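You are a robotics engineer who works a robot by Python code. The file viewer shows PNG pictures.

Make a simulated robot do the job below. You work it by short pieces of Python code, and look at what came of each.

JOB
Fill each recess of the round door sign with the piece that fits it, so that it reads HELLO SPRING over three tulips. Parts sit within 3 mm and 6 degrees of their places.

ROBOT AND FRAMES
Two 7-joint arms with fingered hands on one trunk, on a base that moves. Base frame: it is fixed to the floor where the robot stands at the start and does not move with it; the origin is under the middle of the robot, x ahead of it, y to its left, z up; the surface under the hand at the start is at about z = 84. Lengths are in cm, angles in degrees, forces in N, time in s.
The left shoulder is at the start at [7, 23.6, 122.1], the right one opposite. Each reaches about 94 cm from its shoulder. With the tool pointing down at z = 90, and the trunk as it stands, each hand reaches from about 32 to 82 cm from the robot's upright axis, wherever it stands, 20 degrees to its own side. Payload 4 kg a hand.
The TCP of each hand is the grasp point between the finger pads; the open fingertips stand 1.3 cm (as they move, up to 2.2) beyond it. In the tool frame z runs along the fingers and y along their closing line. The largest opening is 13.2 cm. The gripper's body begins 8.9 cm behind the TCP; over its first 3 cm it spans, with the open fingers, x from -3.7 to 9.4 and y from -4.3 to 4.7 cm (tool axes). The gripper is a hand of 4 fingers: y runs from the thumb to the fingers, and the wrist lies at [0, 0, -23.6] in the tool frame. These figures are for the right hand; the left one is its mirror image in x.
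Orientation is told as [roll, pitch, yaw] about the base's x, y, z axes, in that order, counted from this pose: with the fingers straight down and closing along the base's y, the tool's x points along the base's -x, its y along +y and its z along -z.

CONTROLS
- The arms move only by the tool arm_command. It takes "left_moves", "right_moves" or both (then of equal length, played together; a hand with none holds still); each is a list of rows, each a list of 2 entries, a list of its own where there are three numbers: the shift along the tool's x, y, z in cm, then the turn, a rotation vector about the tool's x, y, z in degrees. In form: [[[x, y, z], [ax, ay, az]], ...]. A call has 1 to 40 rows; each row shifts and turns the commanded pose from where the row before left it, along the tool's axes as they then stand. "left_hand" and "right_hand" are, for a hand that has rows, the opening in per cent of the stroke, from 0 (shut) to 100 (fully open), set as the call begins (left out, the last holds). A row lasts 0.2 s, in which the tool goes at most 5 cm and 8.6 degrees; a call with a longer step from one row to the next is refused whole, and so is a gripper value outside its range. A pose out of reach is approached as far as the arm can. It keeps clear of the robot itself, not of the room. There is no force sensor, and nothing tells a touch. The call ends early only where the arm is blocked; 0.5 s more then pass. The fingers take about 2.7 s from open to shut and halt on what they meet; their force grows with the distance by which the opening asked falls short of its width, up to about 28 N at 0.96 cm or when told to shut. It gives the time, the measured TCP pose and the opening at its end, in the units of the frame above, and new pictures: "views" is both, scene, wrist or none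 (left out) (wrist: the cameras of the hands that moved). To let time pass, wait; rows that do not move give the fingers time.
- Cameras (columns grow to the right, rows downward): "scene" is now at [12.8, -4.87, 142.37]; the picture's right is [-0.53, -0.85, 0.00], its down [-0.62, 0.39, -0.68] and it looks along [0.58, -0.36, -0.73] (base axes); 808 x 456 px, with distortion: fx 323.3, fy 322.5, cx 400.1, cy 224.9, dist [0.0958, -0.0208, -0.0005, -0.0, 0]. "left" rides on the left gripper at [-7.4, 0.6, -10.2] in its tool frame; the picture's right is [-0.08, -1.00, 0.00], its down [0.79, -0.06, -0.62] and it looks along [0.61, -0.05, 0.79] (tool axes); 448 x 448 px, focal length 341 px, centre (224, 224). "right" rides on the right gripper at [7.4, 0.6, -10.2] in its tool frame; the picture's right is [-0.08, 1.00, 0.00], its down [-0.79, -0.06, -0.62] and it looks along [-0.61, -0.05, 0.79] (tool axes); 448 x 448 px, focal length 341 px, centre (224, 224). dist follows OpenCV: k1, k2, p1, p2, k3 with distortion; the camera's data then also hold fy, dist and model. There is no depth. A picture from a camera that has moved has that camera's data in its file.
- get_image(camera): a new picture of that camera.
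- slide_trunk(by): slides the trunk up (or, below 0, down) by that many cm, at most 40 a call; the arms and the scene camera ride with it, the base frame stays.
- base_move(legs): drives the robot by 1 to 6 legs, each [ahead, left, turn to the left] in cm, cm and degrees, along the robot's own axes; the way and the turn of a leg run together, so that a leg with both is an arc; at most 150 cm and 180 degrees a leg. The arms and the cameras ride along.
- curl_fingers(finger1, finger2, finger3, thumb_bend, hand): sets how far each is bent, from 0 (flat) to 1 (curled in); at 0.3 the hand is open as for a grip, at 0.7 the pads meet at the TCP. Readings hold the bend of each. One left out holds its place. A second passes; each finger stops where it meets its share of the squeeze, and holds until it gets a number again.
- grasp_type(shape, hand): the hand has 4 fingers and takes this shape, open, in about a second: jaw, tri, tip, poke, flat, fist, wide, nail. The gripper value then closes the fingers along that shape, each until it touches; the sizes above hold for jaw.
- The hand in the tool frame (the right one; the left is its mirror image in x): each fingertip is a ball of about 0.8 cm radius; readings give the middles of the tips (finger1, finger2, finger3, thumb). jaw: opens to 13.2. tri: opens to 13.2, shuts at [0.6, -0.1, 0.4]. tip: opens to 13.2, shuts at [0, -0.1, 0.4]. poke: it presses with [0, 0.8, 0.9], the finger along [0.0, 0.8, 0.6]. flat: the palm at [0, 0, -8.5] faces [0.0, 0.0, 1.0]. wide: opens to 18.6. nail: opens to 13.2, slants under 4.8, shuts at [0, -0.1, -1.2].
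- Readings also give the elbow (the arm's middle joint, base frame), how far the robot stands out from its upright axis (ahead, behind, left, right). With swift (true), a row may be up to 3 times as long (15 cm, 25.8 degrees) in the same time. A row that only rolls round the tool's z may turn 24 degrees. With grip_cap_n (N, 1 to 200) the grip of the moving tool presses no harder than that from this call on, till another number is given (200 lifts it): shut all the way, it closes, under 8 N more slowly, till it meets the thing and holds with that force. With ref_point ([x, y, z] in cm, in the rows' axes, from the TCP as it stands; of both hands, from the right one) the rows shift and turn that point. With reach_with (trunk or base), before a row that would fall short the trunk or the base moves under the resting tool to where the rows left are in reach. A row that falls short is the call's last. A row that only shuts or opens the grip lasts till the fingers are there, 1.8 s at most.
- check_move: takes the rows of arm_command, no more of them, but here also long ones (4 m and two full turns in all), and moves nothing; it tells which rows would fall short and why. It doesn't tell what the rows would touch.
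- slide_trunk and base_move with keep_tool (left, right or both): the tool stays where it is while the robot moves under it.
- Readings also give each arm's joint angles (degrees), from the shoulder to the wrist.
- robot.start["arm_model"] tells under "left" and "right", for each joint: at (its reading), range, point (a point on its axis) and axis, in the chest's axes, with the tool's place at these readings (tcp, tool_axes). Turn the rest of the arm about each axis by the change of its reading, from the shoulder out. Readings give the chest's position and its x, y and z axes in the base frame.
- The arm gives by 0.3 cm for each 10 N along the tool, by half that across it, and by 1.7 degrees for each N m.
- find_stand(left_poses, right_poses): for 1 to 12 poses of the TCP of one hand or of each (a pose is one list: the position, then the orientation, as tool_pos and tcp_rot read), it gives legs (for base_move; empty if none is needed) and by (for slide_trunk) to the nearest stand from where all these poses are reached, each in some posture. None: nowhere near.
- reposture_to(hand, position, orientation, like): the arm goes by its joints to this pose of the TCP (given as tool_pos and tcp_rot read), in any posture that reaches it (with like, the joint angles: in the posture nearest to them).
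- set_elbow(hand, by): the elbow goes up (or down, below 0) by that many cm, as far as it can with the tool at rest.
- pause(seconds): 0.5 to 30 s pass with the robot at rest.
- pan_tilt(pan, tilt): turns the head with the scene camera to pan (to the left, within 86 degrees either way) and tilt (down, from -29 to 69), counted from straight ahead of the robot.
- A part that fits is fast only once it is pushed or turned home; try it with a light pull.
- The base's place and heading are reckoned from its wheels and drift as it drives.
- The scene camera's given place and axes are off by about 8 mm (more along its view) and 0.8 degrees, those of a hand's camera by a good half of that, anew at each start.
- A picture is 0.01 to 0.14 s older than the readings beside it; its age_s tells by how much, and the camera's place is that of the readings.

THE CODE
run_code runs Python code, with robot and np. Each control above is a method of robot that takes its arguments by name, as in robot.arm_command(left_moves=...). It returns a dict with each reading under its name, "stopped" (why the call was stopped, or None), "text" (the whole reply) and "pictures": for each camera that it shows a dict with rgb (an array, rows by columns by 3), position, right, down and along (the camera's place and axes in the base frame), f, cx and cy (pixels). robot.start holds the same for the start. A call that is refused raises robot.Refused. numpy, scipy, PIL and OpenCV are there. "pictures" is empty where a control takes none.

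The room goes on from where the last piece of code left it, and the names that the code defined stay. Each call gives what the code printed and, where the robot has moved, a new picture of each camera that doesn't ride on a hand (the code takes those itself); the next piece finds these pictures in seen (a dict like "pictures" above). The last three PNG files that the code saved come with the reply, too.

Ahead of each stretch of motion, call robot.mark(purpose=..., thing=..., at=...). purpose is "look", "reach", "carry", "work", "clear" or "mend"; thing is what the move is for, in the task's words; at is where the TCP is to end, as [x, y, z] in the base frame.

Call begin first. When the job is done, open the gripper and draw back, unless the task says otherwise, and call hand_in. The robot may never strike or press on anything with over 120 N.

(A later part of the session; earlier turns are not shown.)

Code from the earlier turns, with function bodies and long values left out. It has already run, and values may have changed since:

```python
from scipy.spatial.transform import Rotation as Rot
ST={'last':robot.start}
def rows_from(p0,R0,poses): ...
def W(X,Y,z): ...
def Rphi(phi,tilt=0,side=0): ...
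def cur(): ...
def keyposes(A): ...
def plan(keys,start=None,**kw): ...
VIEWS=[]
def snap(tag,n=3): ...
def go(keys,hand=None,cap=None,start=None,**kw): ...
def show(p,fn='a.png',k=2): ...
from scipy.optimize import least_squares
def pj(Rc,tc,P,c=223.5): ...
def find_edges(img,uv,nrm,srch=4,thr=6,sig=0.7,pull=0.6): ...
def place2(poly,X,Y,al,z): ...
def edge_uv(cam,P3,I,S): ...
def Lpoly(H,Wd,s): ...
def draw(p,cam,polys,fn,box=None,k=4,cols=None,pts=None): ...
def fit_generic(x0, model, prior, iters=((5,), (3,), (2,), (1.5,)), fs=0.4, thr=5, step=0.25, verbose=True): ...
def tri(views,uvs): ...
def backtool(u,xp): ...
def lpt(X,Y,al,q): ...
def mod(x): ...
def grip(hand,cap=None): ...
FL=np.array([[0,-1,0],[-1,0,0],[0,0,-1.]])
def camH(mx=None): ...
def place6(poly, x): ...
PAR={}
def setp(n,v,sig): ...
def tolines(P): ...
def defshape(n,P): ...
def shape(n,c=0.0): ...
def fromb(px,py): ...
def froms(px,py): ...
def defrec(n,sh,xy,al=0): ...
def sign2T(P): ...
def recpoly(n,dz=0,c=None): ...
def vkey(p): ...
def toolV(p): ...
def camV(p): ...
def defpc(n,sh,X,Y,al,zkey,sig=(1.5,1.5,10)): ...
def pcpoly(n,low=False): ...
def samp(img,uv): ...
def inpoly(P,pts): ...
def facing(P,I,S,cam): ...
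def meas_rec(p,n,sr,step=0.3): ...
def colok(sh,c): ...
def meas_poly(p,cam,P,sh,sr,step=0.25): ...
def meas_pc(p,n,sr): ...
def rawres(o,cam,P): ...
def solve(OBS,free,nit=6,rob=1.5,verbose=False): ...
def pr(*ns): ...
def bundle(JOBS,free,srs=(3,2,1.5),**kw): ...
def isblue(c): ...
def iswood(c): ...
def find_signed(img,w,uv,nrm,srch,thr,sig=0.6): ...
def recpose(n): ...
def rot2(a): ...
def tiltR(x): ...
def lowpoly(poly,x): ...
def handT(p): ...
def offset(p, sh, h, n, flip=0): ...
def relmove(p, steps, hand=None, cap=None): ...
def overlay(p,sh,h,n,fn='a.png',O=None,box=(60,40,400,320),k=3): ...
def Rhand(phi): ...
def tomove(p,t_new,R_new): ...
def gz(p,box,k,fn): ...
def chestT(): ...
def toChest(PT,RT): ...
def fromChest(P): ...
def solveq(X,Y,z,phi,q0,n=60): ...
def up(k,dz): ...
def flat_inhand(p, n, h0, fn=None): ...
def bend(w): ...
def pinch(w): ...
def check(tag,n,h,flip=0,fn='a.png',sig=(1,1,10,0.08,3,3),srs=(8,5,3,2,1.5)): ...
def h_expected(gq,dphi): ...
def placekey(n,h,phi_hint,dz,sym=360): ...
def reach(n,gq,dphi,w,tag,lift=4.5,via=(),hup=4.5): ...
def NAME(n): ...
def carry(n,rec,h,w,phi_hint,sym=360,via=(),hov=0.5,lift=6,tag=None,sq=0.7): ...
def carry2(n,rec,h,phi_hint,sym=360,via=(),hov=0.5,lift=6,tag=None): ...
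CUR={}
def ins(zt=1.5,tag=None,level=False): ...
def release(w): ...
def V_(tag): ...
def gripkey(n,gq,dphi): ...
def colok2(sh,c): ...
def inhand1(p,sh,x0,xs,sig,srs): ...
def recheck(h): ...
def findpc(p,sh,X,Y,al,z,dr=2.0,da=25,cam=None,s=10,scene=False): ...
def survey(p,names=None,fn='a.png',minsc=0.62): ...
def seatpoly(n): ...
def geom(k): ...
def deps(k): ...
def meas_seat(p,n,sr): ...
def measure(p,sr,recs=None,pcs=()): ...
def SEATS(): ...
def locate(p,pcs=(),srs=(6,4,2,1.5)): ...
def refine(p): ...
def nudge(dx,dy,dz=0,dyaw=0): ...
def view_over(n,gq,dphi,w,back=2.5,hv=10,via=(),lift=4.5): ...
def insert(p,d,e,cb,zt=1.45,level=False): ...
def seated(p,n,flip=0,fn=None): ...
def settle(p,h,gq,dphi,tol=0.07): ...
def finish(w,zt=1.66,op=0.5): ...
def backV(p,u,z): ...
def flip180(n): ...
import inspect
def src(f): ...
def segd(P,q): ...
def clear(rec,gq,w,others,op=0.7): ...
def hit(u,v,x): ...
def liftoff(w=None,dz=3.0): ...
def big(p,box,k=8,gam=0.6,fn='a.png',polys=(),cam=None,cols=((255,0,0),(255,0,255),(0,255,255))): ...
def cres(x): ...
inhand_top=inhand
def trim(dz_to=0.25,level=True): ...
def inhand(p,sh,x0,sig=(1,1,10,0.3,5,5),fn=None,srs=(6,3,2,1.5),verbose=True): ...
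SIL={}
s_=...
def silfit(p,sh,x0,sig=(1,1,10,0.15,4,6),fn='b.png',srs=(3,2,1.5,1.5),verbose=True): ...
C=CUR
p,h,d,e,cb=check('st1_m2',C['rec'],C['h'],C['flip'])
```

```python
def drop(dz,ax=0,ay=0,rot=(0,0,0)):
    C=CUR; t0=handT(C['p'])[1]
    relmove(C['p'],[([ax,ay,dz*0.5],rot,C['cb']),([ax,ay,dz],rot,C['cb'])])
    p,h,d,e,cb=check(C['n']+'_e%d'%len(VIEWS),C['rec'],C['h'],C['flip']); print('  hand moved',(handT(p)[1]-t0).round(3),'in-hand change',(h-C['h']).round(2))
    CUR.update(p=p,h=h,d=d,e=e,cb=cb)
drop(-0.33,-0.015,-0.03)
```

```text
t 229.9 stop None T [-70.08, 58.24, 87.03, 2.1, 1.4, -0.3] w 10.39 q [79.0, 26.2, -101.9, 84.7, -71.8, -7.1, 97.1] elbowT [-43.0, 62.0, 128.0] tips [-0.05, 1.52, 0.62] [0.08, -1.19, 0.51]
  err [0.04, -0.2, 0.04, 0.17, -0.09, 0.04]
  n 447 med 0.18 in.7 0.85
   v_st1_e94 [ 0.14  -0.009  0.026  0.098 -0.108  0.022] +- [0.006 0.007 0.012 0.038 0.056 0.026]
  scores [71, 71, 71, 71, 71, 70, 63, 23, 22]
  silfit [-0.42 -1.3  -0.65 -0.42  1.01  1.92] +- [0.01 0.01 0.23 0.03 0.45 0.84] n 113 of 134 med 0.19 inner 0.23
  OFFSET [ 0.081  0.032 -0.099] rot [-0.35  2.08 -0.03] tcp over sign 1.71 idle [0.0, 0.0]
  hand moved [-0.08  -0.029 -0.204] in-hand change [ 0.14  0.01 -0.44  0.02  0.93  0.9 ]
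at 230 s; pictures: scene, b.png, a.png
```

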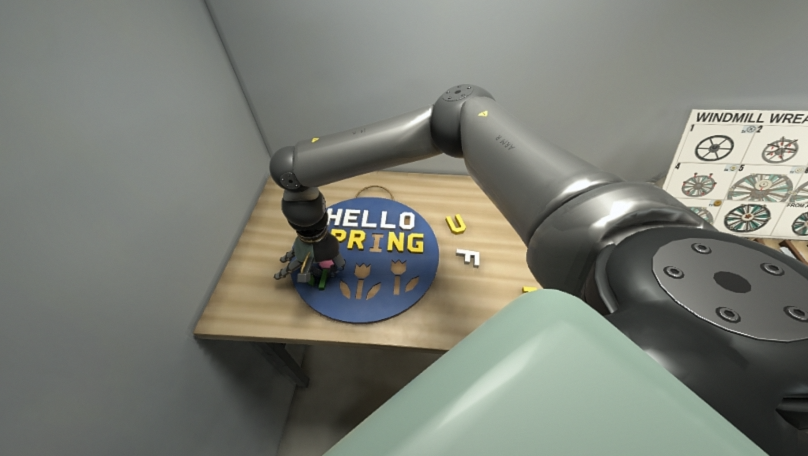

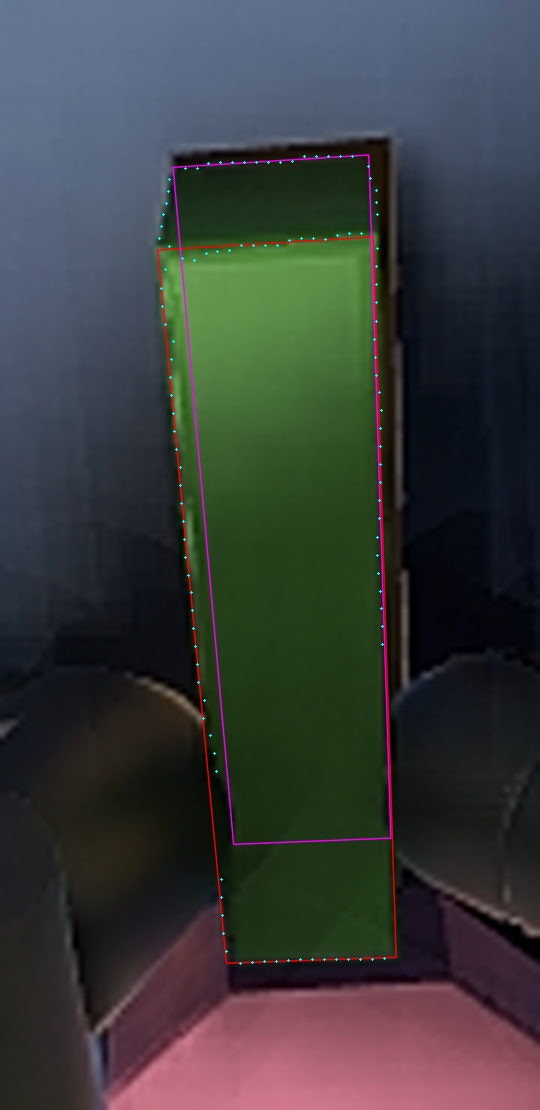

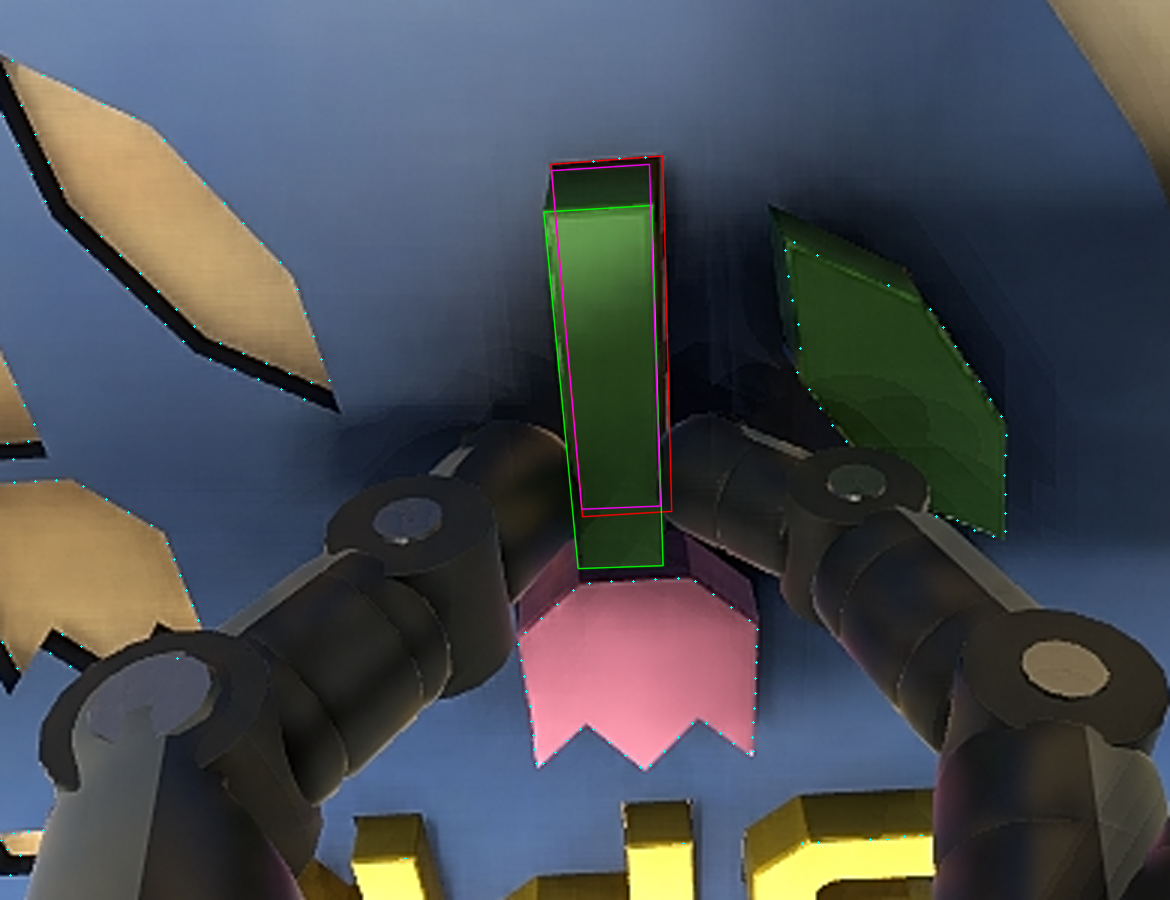

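```python
robot.mark(purpose='work',thing=NAME('st1'),at=W(*(ST['cmd'][:3]+[-0.07,0,-0.15])).tolist())
drop(-0.15,-0.07,0)
```

```text
t 230.8 stop None T [-70.14, 58.34, 87.03, 2.1, 1.4, -0.2] w 10.63 q [79.0, 26.0, -101.9, 84.5, -71.9, -7.1, 97.1] elbowT [-43.0, 62.0, 128.0] tips [0.03, 1.29, 0.48] [0.02, -1.41, 0.43]
  err [0.06, -0.1, 0.19, 0.17, -0.09, 0.14]
  n 442 med 0.27 in.7 0.82
   v_st1_e95 [ 0.05  -0.06  -0.003  0.083 -0.088  0.029] +- [0.006 0.008 0.013 0.041 0.061 0.028]
  scores [40, 40, 40, 40, 39, 38, 37, 37, 37]
  silfit [-0.08 -1.35 -0.6  -0.43  2.07  2.47] +- [0.01 0.02 0.42 0.05 0.59 3.05] n 66 of 135 med 0.22 inner 0.14
  OFFSET [ 0.388 -0.035 -0.097] rot [ 0.73  2.56 -0.02] tcp over sign 1.73 idle [0.0, 0.0]
  hand moved [-0.016 -0.053  0.012] in-hand change [ 0.33 -0.05  0.04 -0.01  1.06  0.55]
at 231 s; pictures: scene, b.png, a.png
```

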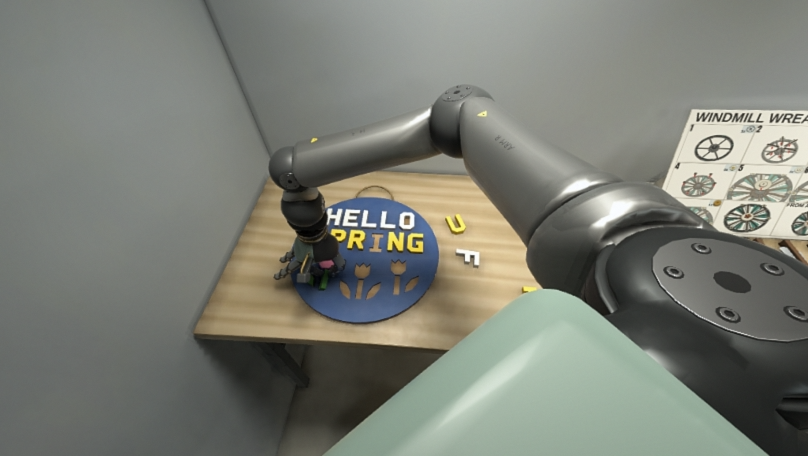

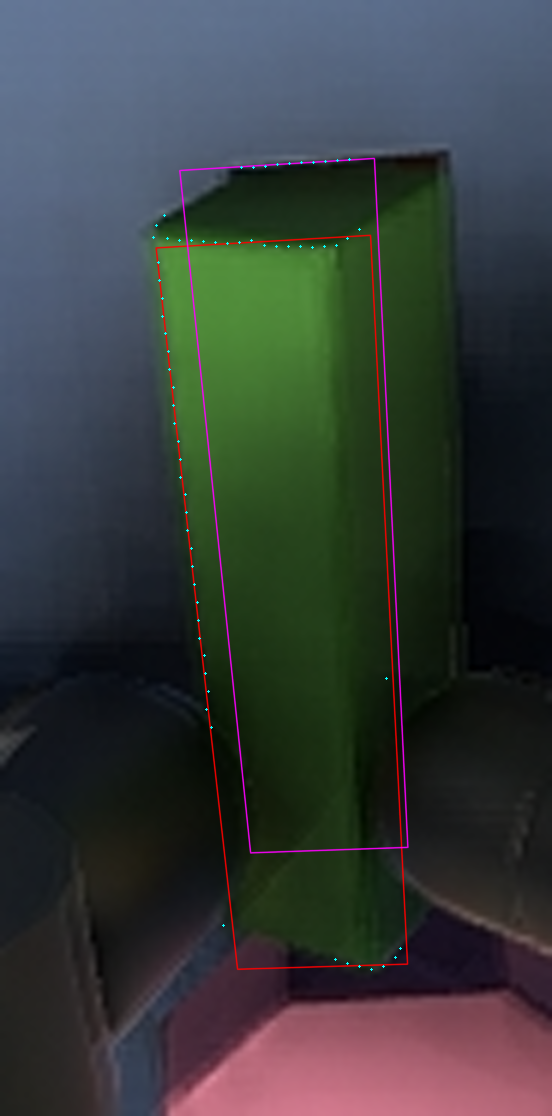

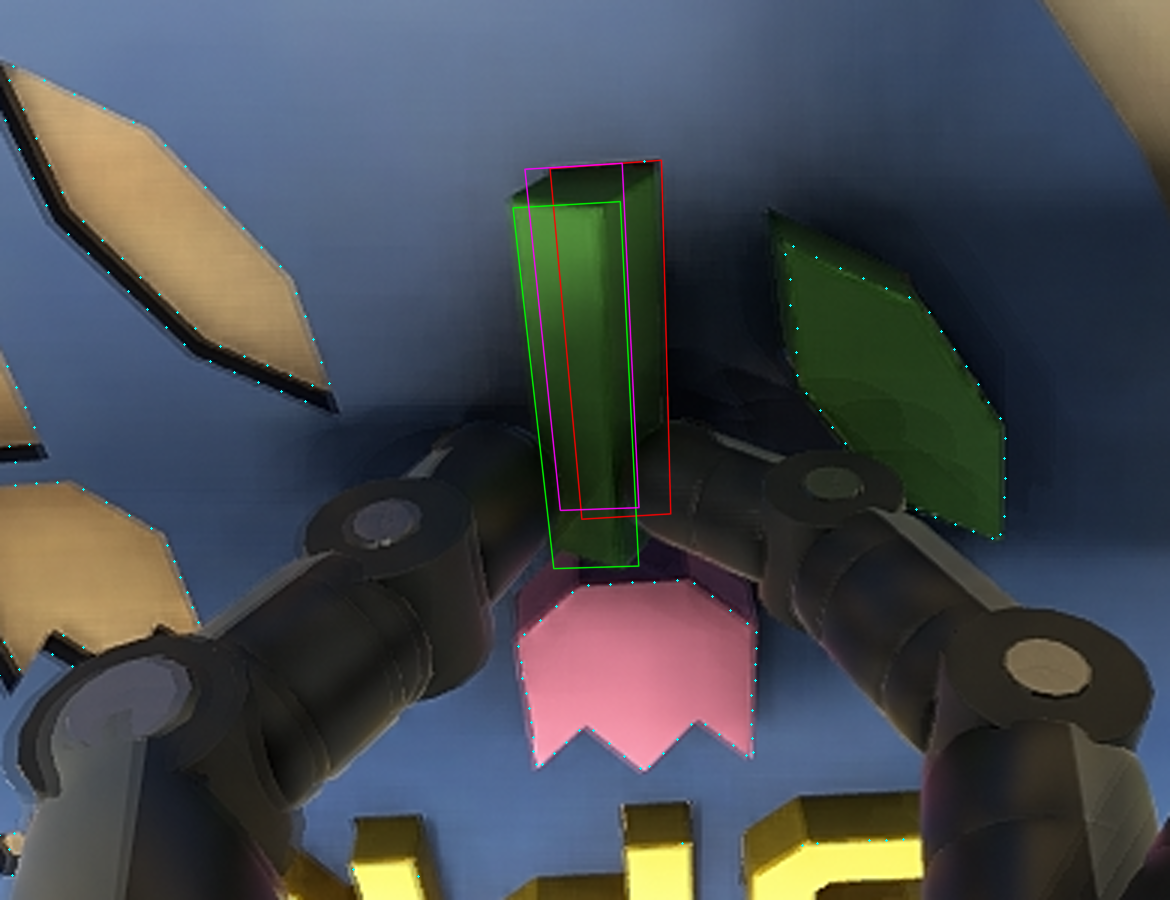

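```python
r=robot.get_image(camera='right'); print({k:v for k,v in r.items() if k in('time_s','right_fingertips','right_bend')})
p=snap('st1_r'); O=locate(p); big(p,(175,80,275,245),k=8,fn='a.png')
outs=[]
for ry in (20,28,36):
    for x in (0,0.2,0.4):
        for z in (-0.4,-0.6):
            try: h=silfit(p,'stem',[x,-1.3,0,z,0,ry],sig=(1,1,10,0.2,3,10),fn=None,srs=(5,3,2,1.5),verbose=False); outs.append((SIL['sc'],h))
            except Exception as ex: pass
sc,h=max(outs,key=lambda t:t[0]); h=silfit(p,'stem',h,sig=(1,1,10,0.2,3,10)); CUR['p']=p; recheck(h)
```

```text
{}
  n 436 med 0.18 in.7 0.85
   v_st1_r [ 0.057 -0.048 -0.012  0.126 -0.106  0.008] +- [0.006 0.007 0.013 0.04  0.06  0.027]
  silfit [ 0.01 -1.36 -0.69 -0.54  0.51 28.2 ] +- [0.01 0.02 0.37 0.06 0.6  1.09] n 101 of 135 med 0.2 inner 0.34
  OFFSET [-0.119 -0.086 -0.047] rot [-1.69 28.2  -0.39]
at 231 s; pictures: a.png, b.png
```

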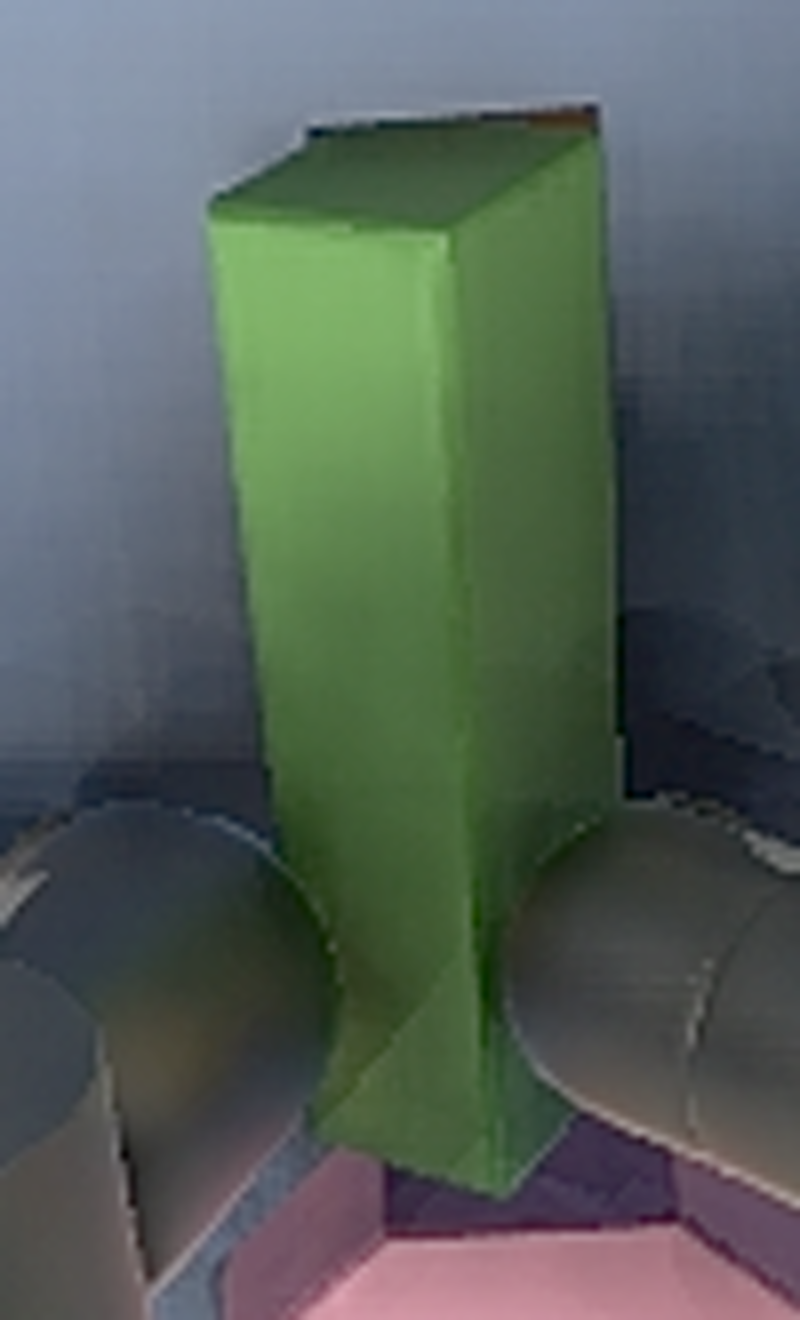

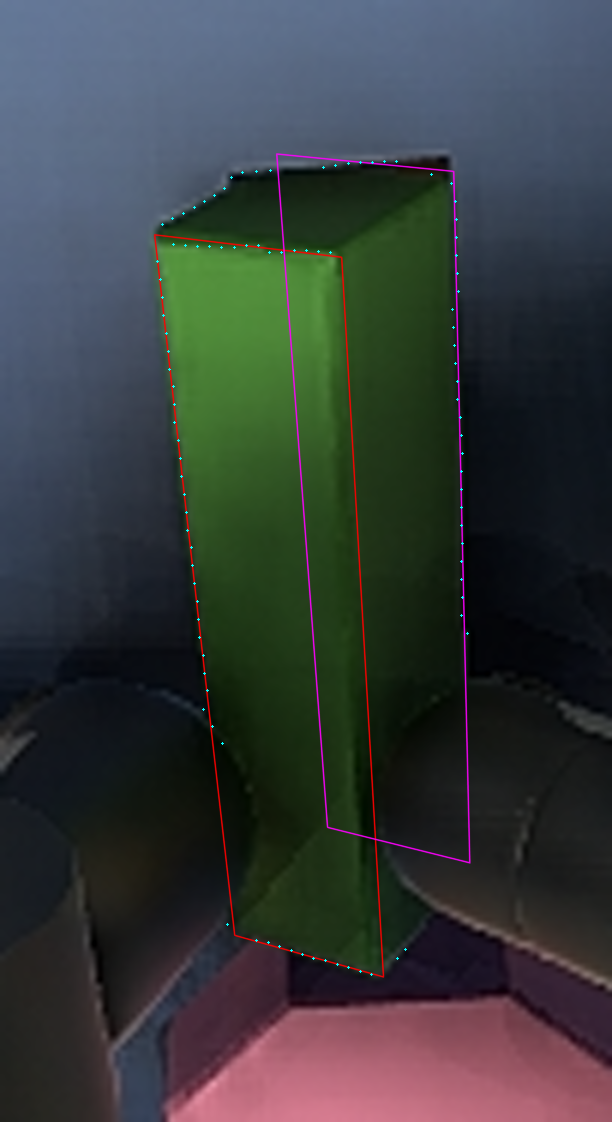

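```python
robot.mark(purpose='mend',thing=NAME('st1'),at=W(*ST['cmd'][:3]).tolist())
pinch(2.7); p=snap('st1_o'); O=locate(p); big(p,(175,80,275,245),k=8,fn='a.png')
def freefit(p,rys,h0,xs=(-0.3,0,0.3),zs=(0,-0.2)):
    outs=[]
    for ry in rys:
        for dx in xs:
            for dz in zs:
                x=np.array(h0,float); x[0]+=dx+1.0*np.sin(np.radians(ry)); x[3]+=dz; x[5]=ry
                try: h=silfit(p,'stem',x,sig=(1,1,10,0.2,3,10),fn=None,srs=(5,3,2,1.5),verbose=False); outs.append((SIL['sc'],h))
                except Exception as ex: pass
    sc,h=max(outs,key=lambda t:t[0]); return silfit(p,'stem',h,sig=(1,1,10,0.2,3,10))
h=freefit(p,(0,8,16,24,30),[-0.5,-1.35,-0.6,-0.55,0.5,0]); CUR['p']=p; recheck(h)
```

```text
pinch t 232.2 [0.0, 0.61, 0.0, 0.62] gap 2.98 [0.   2.34 0.58] [ 0.04 -2.4   0.53]
  n 422 med 0.2 in.7 0.82
   v_st1_o [ 0.049  0.006 -0.103  0.088 -0.059 -0.03 ] +- [0.006 0.008 0.013 0.041 0.066 0.028]
  silfit [-0.1  -1.34 -0.07 -0.54  1.38 30.23] +- [0.01 0.02 0.26 0.05 0.54 0.91] n 136 of 137 med 0.23 inner 0.6
  OFFSET [-0.27  -0.037 -0.103] rot [-0.81 30.25  0.17]
at 232 s; pictures: scene, a.png, b.png
```

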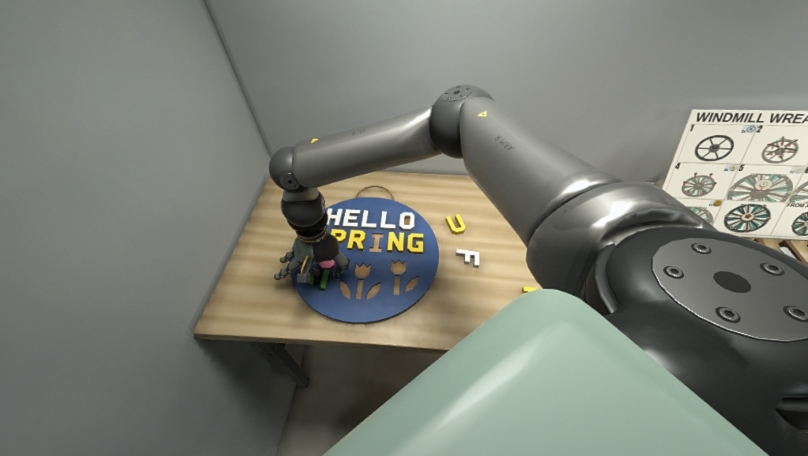

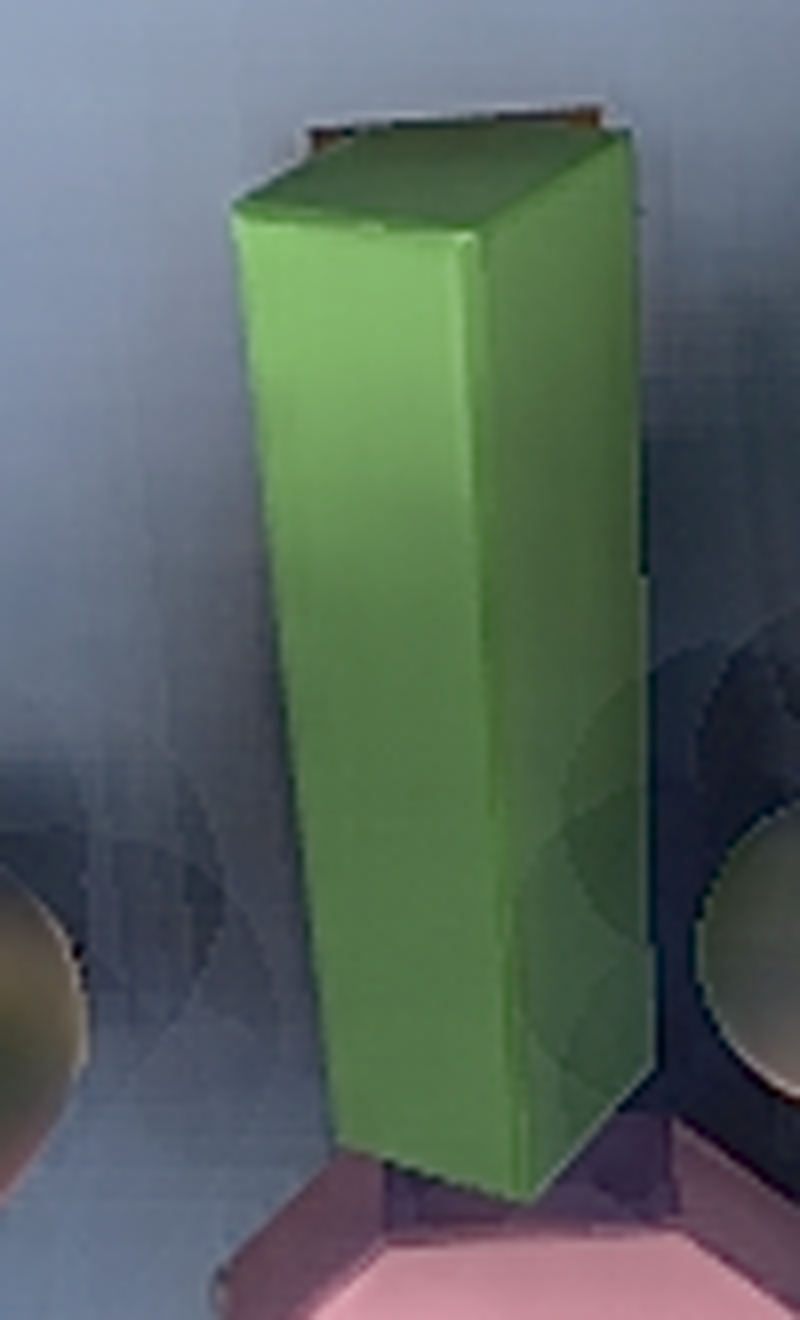

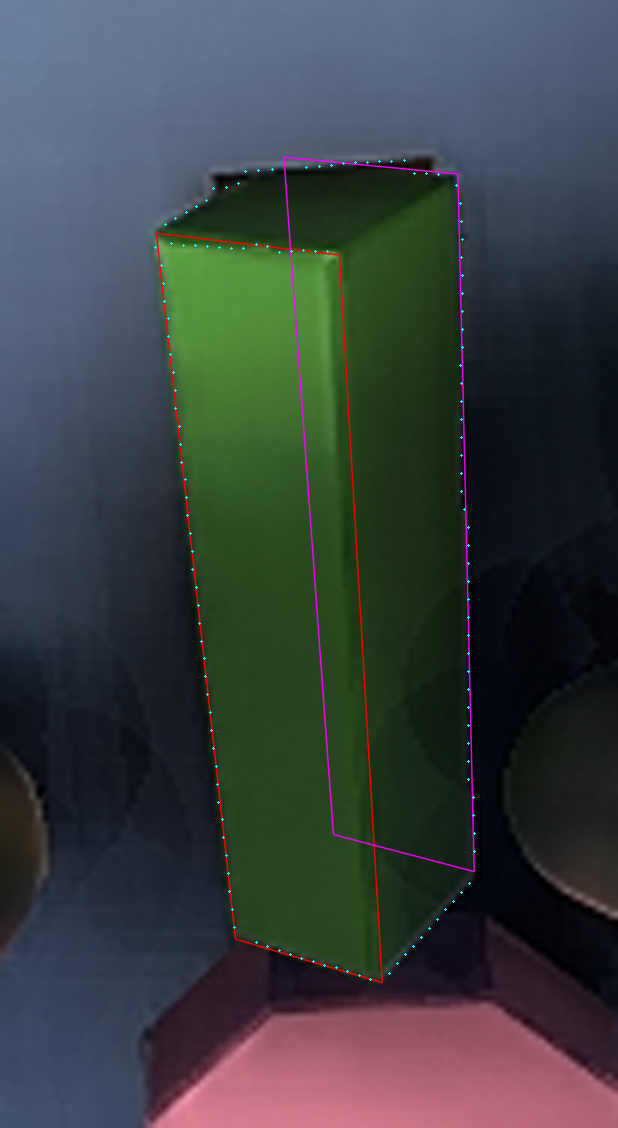

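```python
P0,al=recpose('M1'); R,t=handT(p); print(t-P0, ST['cmd'],cur())
tgt=P0+np.array([0.47-0.035,t[1]-P0[1],1.73]); dp=tgt-t; print(dp)
robot.mark(purpose='mend',thing=NAME('st1'),at=W(*tgt).tolist())
relmove(p,[(dp*0.5+[0,0,0.1],[0,4,0],None),(dp+[0,0,0.08],[0,9,0],None),(dp,[0,12.7,0],None)],hand=1.75/13.2*100)
p=snap('st1_p'); O=locate(p); R,t=handT(p); print('tcp',t-P0); print('tips',(p['tips'][[1,3]]@FL@R.T+t-P0).round(2))
h=freefit(p,(13,17),[-0.4,-1.35,-0.1,-0.6,1,0],xs=(-0.2,0,0.2)); CUR['p']=p; recheck(h); show(p)
```

```text
[0.49651741 1.34217104 1.63497861] [-70.19514745  58.43794316  86.84485581   1.93177579   1.4872304   -0.33791316] [-70.05216695  58.26613344  87.11         2.1          1.4         -0.1       ]
[-0.06151741  0.          0.09502139]
t 233.3 stop None T [-70.22, 58.22, 87.32, 2.1, 0.8, -13.0] w 1.65 q [76.7, 37.1, -101.0, 96.4, -58.6, -13.2, 94.3] elbowT [-37.0, 64.0, 127.0] tips [-0.06, 1.65, 0.54] [-0.02, -1.48, 0.15]
  err [0.03, -0.22, 0.38, -0.07, -0.21, 0.03]
  n 471 med 0.2 in.7 0.91
   v_st1_p [ 0.045 -0.002 -0.173  0.041 -0.101  0.086] +- [0.006 0.008 0.011 0.04  0.058 0.025]
tcp [0.32676195 1.29166134 1.74722969]
tips [[-1.4   1.29  1.59]
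 [ 1.73  1.36  1.27]]
  silfit [ 0.52 -1.28  0.53 -0.86  1.13 44.67] +- [0.02 0.02 0.36 0.05 0.41 1.83] n 109 of 133 med 0.15 inner 0.08
  OFFSET [-0.511 -0.021  0.049] rot [-1.12 57.57  0.59]
at 233 s; pictures: scene, b.png, a.png
```

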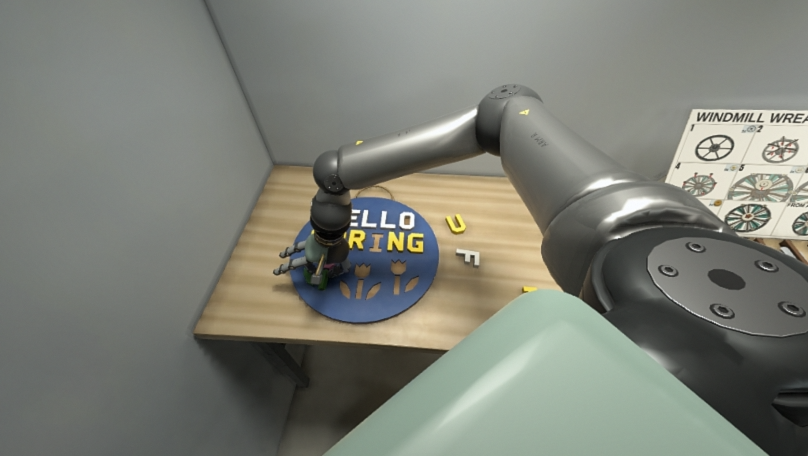

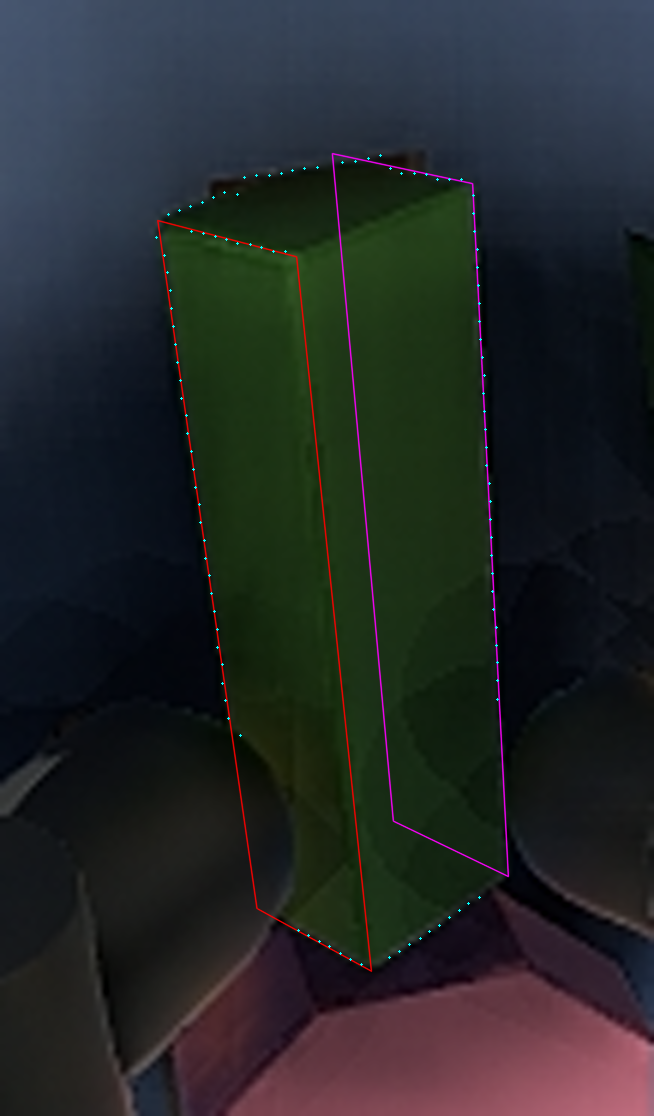

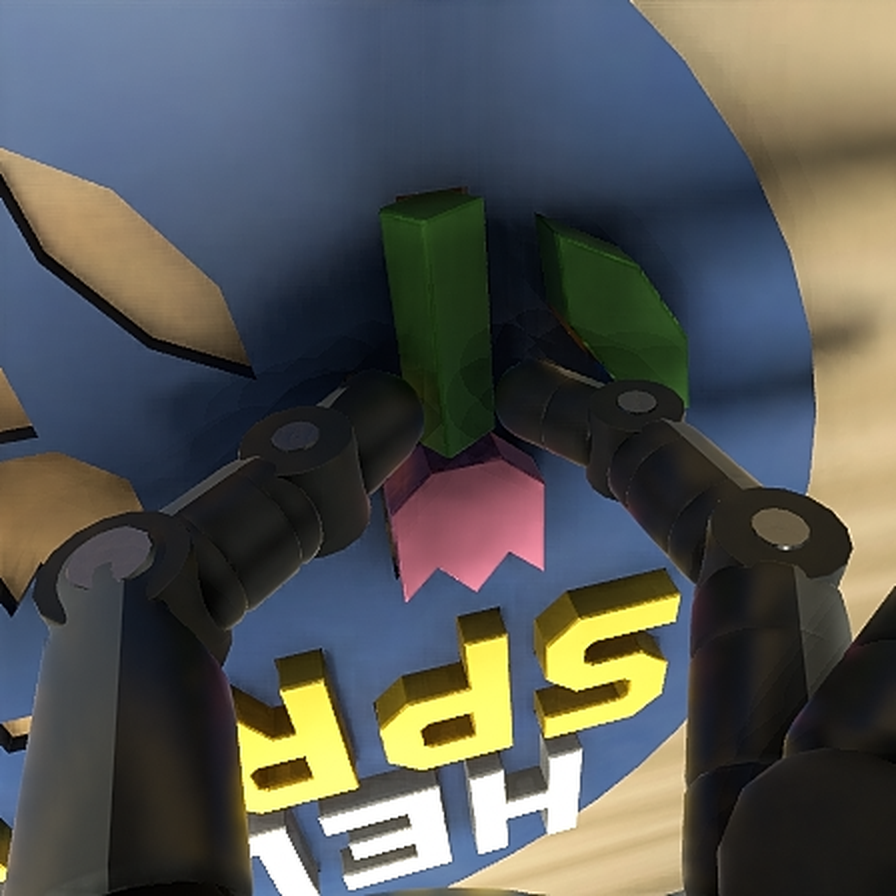

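```python
P0,al=recpose('M1'); c=ST['cmd'].copy(); g=P0[:2]+rot2(al)@[-0.10,1.5]
k=np.array([g[0],g[1],P0[2]+2.7,181.4,0,-8.3]); robot.mark(purpose='mend',thing=NAME('st1'),at=W(*k[:3]).tolist())
k1=up(c,3.0); k2=up(k,2.2)
keys=[k1,np.r_[k2[:3],90,0,0],k2,k]
rows,A=plan(keys,start=c,blend=2,amax=1.4); print(len(rows),robot.check_move(right_moves=rows)['text']); print(np.round(A,1))
```

```text
27 every row is in reach
right fingertips at the last pose, as now bent (base frame): [[84.8, -13.8, 90.8], [89.9, -7.0, 87.9], [82.0, -10.1, 90.8], [92.4, -5.1, 87.7]]
[[-70.3  58.4  87.9   2.2   1.  -13. ]
 [-70.3  58.4  89.9   4.2   1.  -12.7]
 [-70.3  58.4  90.   11.2   0.9 -11.7]
 [-70.3  58.4  90.   18.9   0.8 -10.6]
 [-70.4  58.4  90.   26.6   0.7  -9.4]
 [-70.4  58.4  90.1  34.3   0.6  -8.3]
 [-70.4  58.4  90.1  42.    0.6  -7.1]
 [-70.5  58.4  90.1  49.7   0.5  -6. ]
 [-70.5  58.4  90.1  57.5   0.4  -4.8]
 [-70.5  58.4  90.2  65.2   0.3  -3.7]
 [-70.6  58.4  90.2  72.9   0.2  -2.5]
 [-70.6  58.4  90.2  80.6   0.1  -1.4]
 [-70.6  58.4  90.3  88.3   0.   -0.3]
 [-70.6  58.4  90.3  96.1   0.   -0.6]
 [-70.6  58.4  90.3 103.9   0.   -1.3]
 [-70.6  58.4  90.3 111.7   0.   -2. ]
 [-70.6  58.4  90.3 119.4   0.   -2.7]
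 [-70.6  58.4  90.3 127.2   0.   -3.4]
 [-70.6  58.4  90.3 135.    0.   -4.1]
 [-70.6  58.4  90.3 142.8   0.   -4.8]
 [-70.6  58.4  90.3 150.5   0.   -5.5]
 [-70.6  58.4  90.3 158.3   0.   -6.2]
 [-70.6  58.4  90.3 166.1   0.   -6.9]
 [-70.6  58.4  90.3 173.7   0.   -7.6]
 [-70.6  58.4  90.2 179.3   0.   -8.1]
 [-70.6  58.4  88.8 181.4   0.   -8.3]
 [-70.6  58.4  88.1 181.4   0.   -8.3]]
at 233 s; pictures: scene
```

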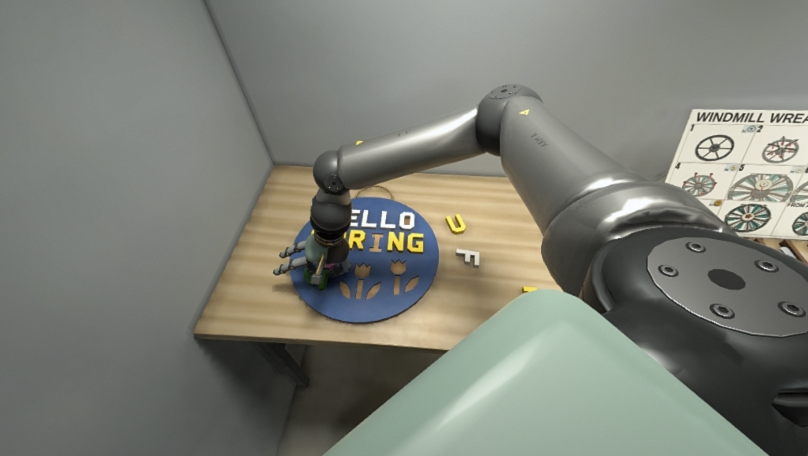

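```python
k3=k+[3.2,0,1,0,0,-32]; k4=k3+[0,0,-2,0,0,0]
rows2,A2=plan([k3,k4],start=k); rows_l=rows_from(W(*c[:3]),Rphi(*c[3:6]),keyposes([A[6],A[12],A[18],k,k3,k4])); print(robot.check_move(right_moves=rows_l)['text'])
go(keys,start=c,hand=2.2/13.2*100,blend=2,amax=1.4)
p=snap('st1_q'); O=locate(p); R,t=handT(p); print('tcp',t-P0); print('tips',(p['tips'][[1,3]]@FL@R.T+t-P0).round(2)); show(p)
```

```text
right hand would fall short: row 5, 6 (row 5: joint 3, 5 at its end (1 is at the shoulder); short by 0.5 cm and 6.0 degrees; another posture of the arm reaches the last pose; with reach_with the robot looks for a place from which the rows are in reach)
right fingertips at the last pose, as now bent (base frame): [[84.5, -13.9, 94.6], [87.4, -8.8, 87.8], [81.7, -10.2, 94.6], [89.5, -7.3, 86.0]]
t 239.2 stop None T [-70.52, 58.23, 88.2, 181.2, 0.3, -8.3] w 2.22 q [94.2, 12.1, -127.1, 80.8, -62.6, 11.9, -71.4] elbowT [-51.0, 59.0, 135.0] tips [-0.04, 1.91, 0.45] [0.01, -2.07, 0.28]
  err [0.12, -0.19, 0.13, -0.2, 0.3, 0.0] 27 rows
  n 178 med 0.12 in.7 0.92
   v_st1_q [ 0.007 -0.076 -0.034  0.053  0.01   0.032] +- [0.008 0.013 0.017 0.087 0.082 0.055]
tcp [-0.07640769  1.25387637  2.75300385]
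tips [[ 1.88  1.26  2.58]
 [-2.08  1.22  2.18]]
at 239 s; pictures: scene, a.png
```

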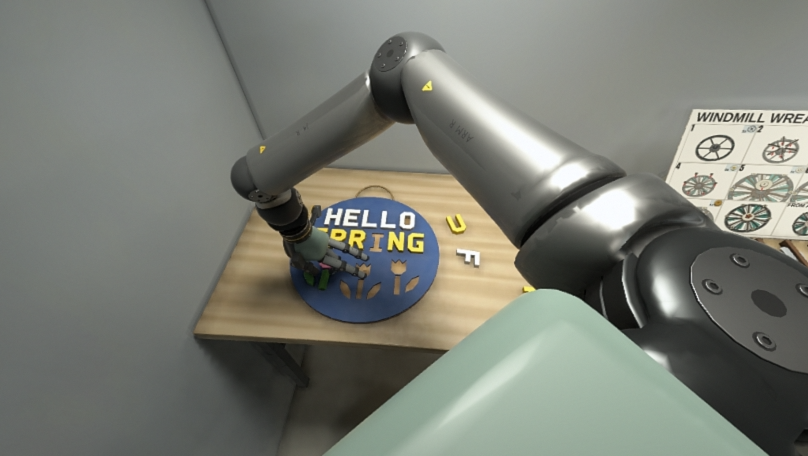

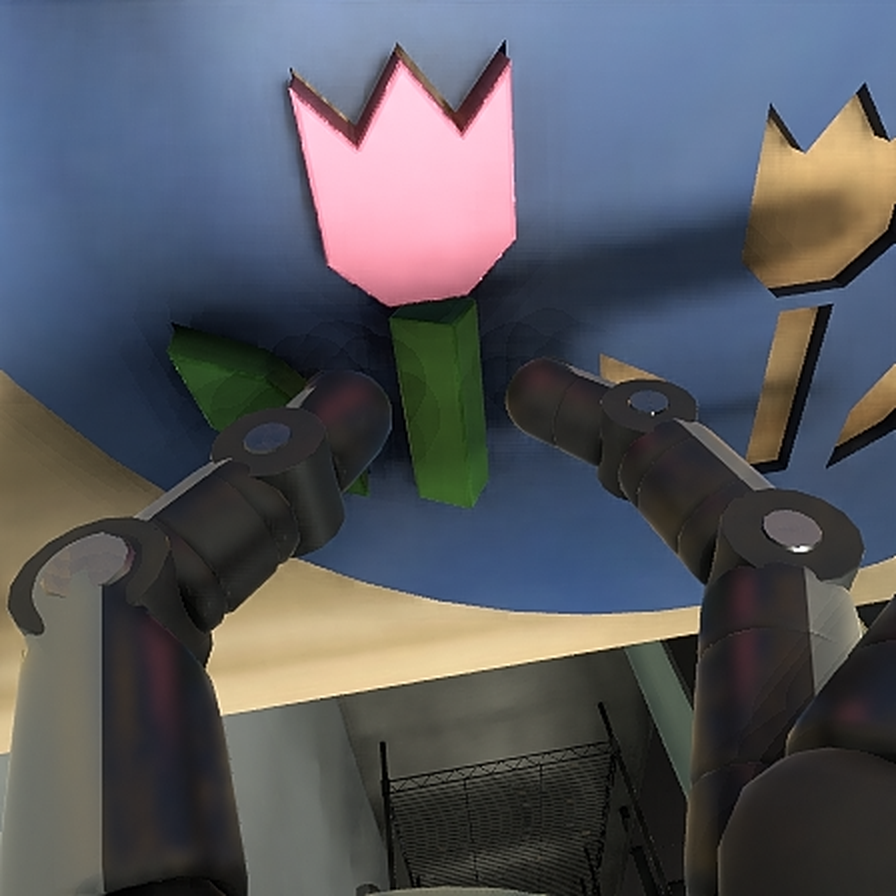

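```python
def h_from_world(p,cb,rv,al):
    R,t=handT(p); Rp=Rot.from_rotvec(np.radians(rv)).as_matrix()@Rot.from_euler('z',al,degrees=True).as_matrix()
    top=cb+Rp[:,2]*PAR['thick'][0]; o=R.T@(top-t); Rh=R.T@Rp
    s=least_squares(lambda x:(tiltR([0,0,0,0,x[1],x[2]]).as_matrix()@Rot.from_euler('z',x[0],degrees=True).as_matrix()-Rh).ravel(),[np.degrees(np.arctan2(Rh[1,1]*0+-Rh[0,1],Rh[1,1])),0,0]).x
    return np.array([o[0],o[1],s[0],o[2],s[1],s[2]])
def section(p,h,rec='M1'):
    R,t=handT(p); P0,al=recpose(rec); Q=np.r_[place6(shape('stem'),h),lowpoly(shape('stem'),h)]@R.T+t-P0; Q[:,:2]=Q[:,:2]@rot2(al); print(Q.round(2)); return Q
ax=np.r_[rot2(al)@[0,1],0]
outs=[]
for th in (50,58,66):
    for dx in (-0.1,0,0.1):
        h0=h_from_world(p,P0+[-0.511+dx,0,0.03],ax*th,al+180)
        h=silfit(p,'stem',h0,sig=(1,1,10,0.15,3,10),fn=None,srs=(4,3,2,1.5),verbose=False); outs.append((SIL['sc'],h))
print([(int(s),round(h[5])) for s,h in outs]); h=silfit(p,'stem',max(outs,key=lambda t:t[0])[1],sig=(1,1,10,0.15,3,10)); CUR.update(p=p,flip=180); recheck(h); section(p,h)
c=ST['cmd'].copy()
for X,Y,phi in [(-67.5,58,181),(-64,52,181),(-56,58,181),(-67,53,215),(-67,53,150),(-67,53,120),(-67,53,240),(-58,51,200)]:
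    for sd in (-42,):
        ks=[[X,Y,90,phi,0,-20],[X,Y,89,phi,0,sd],[X,Y,87,phi,0,sd]]
        print(X,Y,phi,sd,robot.check_move(right_moves=rows_from(W(*c[:3]),Rphi(*c[3:6]),keyposes(np.array(ks,float))))['text'].split('\n')[0][:130])
```

```text
[(67, -66), (67, -66), (67, -66), (66, -65), (66, -65), (66, -65), (64, -65), (63, -65), (63, -65)]
  silfit [ -0.44   1.05   1.77  -1.78  -0.7  -66.32] +- [0.01 0.06 0.52 0.07 0.4  1.68] n 92 of 108 med 0.18 inner -0.18
  OFFSET [-0.562  0.22   0.299] rot [ 0.58 58.03  1.74]
[[ 0.94  2.7   0.66]
 [ 0.32  2.65  1.65]
 [ 0.37 -2.3   1.43]
 [ 0.98 -2.25  0.44]
 [-0.27  2.72 -0.1 ]
 [-0.88  2.68  0.89]
 [-0.84 -2.27  0.68]
 [-0.22 -2.23 -0.31]]
-67.5 58 181 -42 right hand would fall short: row 2, 3 (row 2: joint 3, 5 at its end (1 is at the shoulder); short by 0.4 cm and 7.0 degrees; anoth
-64 52 181 -42 every row is in reach
-56 58 181 -42 every row is in reach
-67 53 215 -42 every row is in reach
-67 53 150 -42 right hand would fall short: row 2, 3 (row 2: joint 3, 5 at its end (1 is at the shoulder); short by 0.3 cm and 4.0 degrees; the l
-67 53 120 -42 every row is in reach
-67 53 240 -42 every row is in reach
-58 51 200 -42 every row is in reach
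at 239 s; pictures: scene, b.png
```

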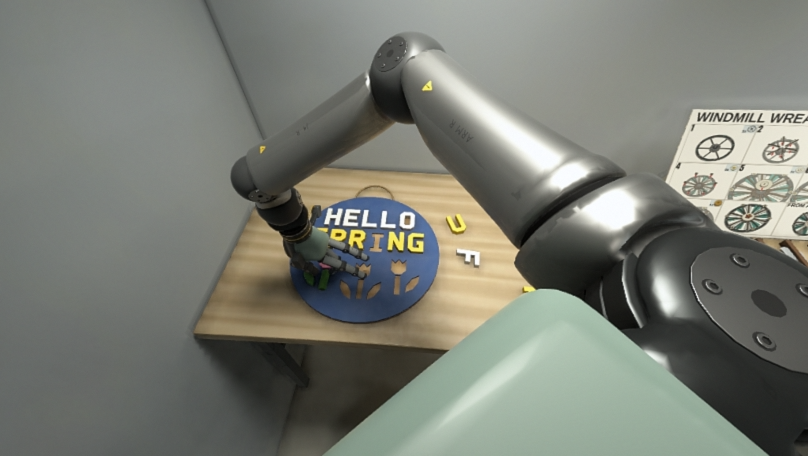

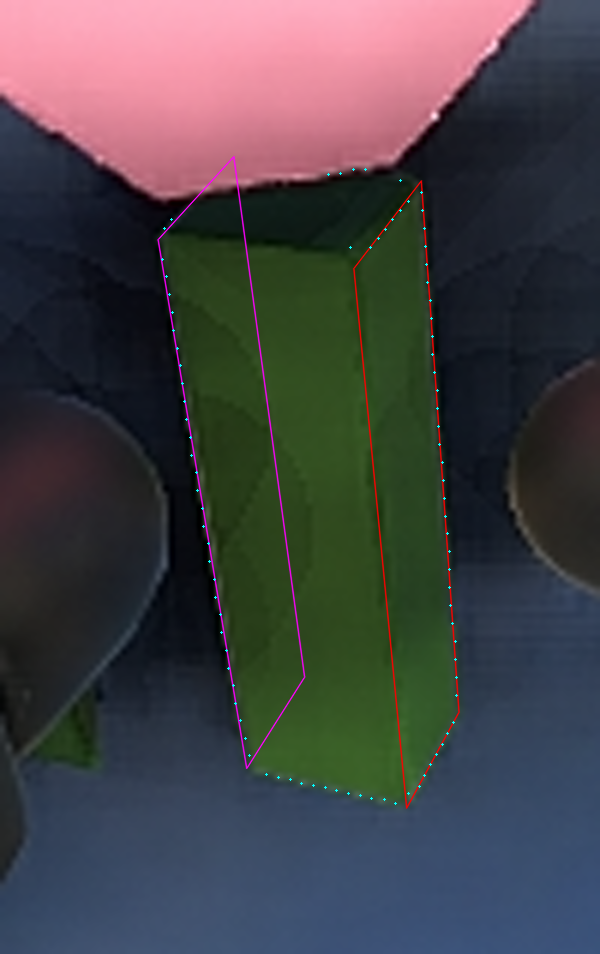

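```python
relmove(p,[([-0.1,0.38,-0.5],[0,0,0],None),([-0.1,0.38,-1.05],[0,0,0],None),([-0.1,0.38,-1.28],[0,0,0],None)])
p=snap('st1_q2'); O=locate(p); R,t=handT(p); print('tcp',t-P0); print('tips',(p['tips'][[1,3]]@FL@R.T+t-P0).round(2)); 
h0=h_from_world(p,P0+[-0.54,0,0.03],ax*58,al+180); h=silfit(p,'stem',h0,sig=(1,0.1,10,0.05,1,10),srs=(4,3,2,1.5)); section(p,h); show(p)
```

```text
t 240.2 stop None T [-70.79, 58.6, 87.11, 181.2, 0.3, -7.9] w 2.27 q [92.9, 11.6, -127.6, 78.7, -61.6, 11.7, -72.5] elbowT [-51.0, 59.0, 134.0] tips [-0.04, 1.91, 0.45] [-0.03, -2.07, 0.32]
  err [-0.04, -0.2, 0.32, -0.2, 0.3, 0.4]
  n 139 med 0.12 in.7 0.94
   v_st1_q2 [ 0.006 -0.057 -0.004  0.071  0.04   0.098] +- [0.008 0.013 0.017 0.093 0.082 0.06 ]
tcp [-0.35502948  1.62770764  1.7424299 ]
tips [[ 1.6   1.63  1.56]
 [-2.36  1.56  1.14]]
  silfit [ -0.82   1.61   0.75  -1.04   0.58 -62.64] +- [0.01 0.04 0.44 0.04 0.4  1.95] n 82 of 108 med 0.28 inner 0.22
[[ 0.96  2.51  0.35]
 [ 0.28  2.5   1.31]
 [ 0.33 -2.46  1.27]
 [ 1.   -2.44  0.31]
 [-0.2   2.51 -0.46]
 [-0.88  2.49  0.49]
 [-0.83 -2.46  0.45]
 [-0.16 -2.45 -0.51]]
at 240 s; pictures: scene, b.png, a.png
```

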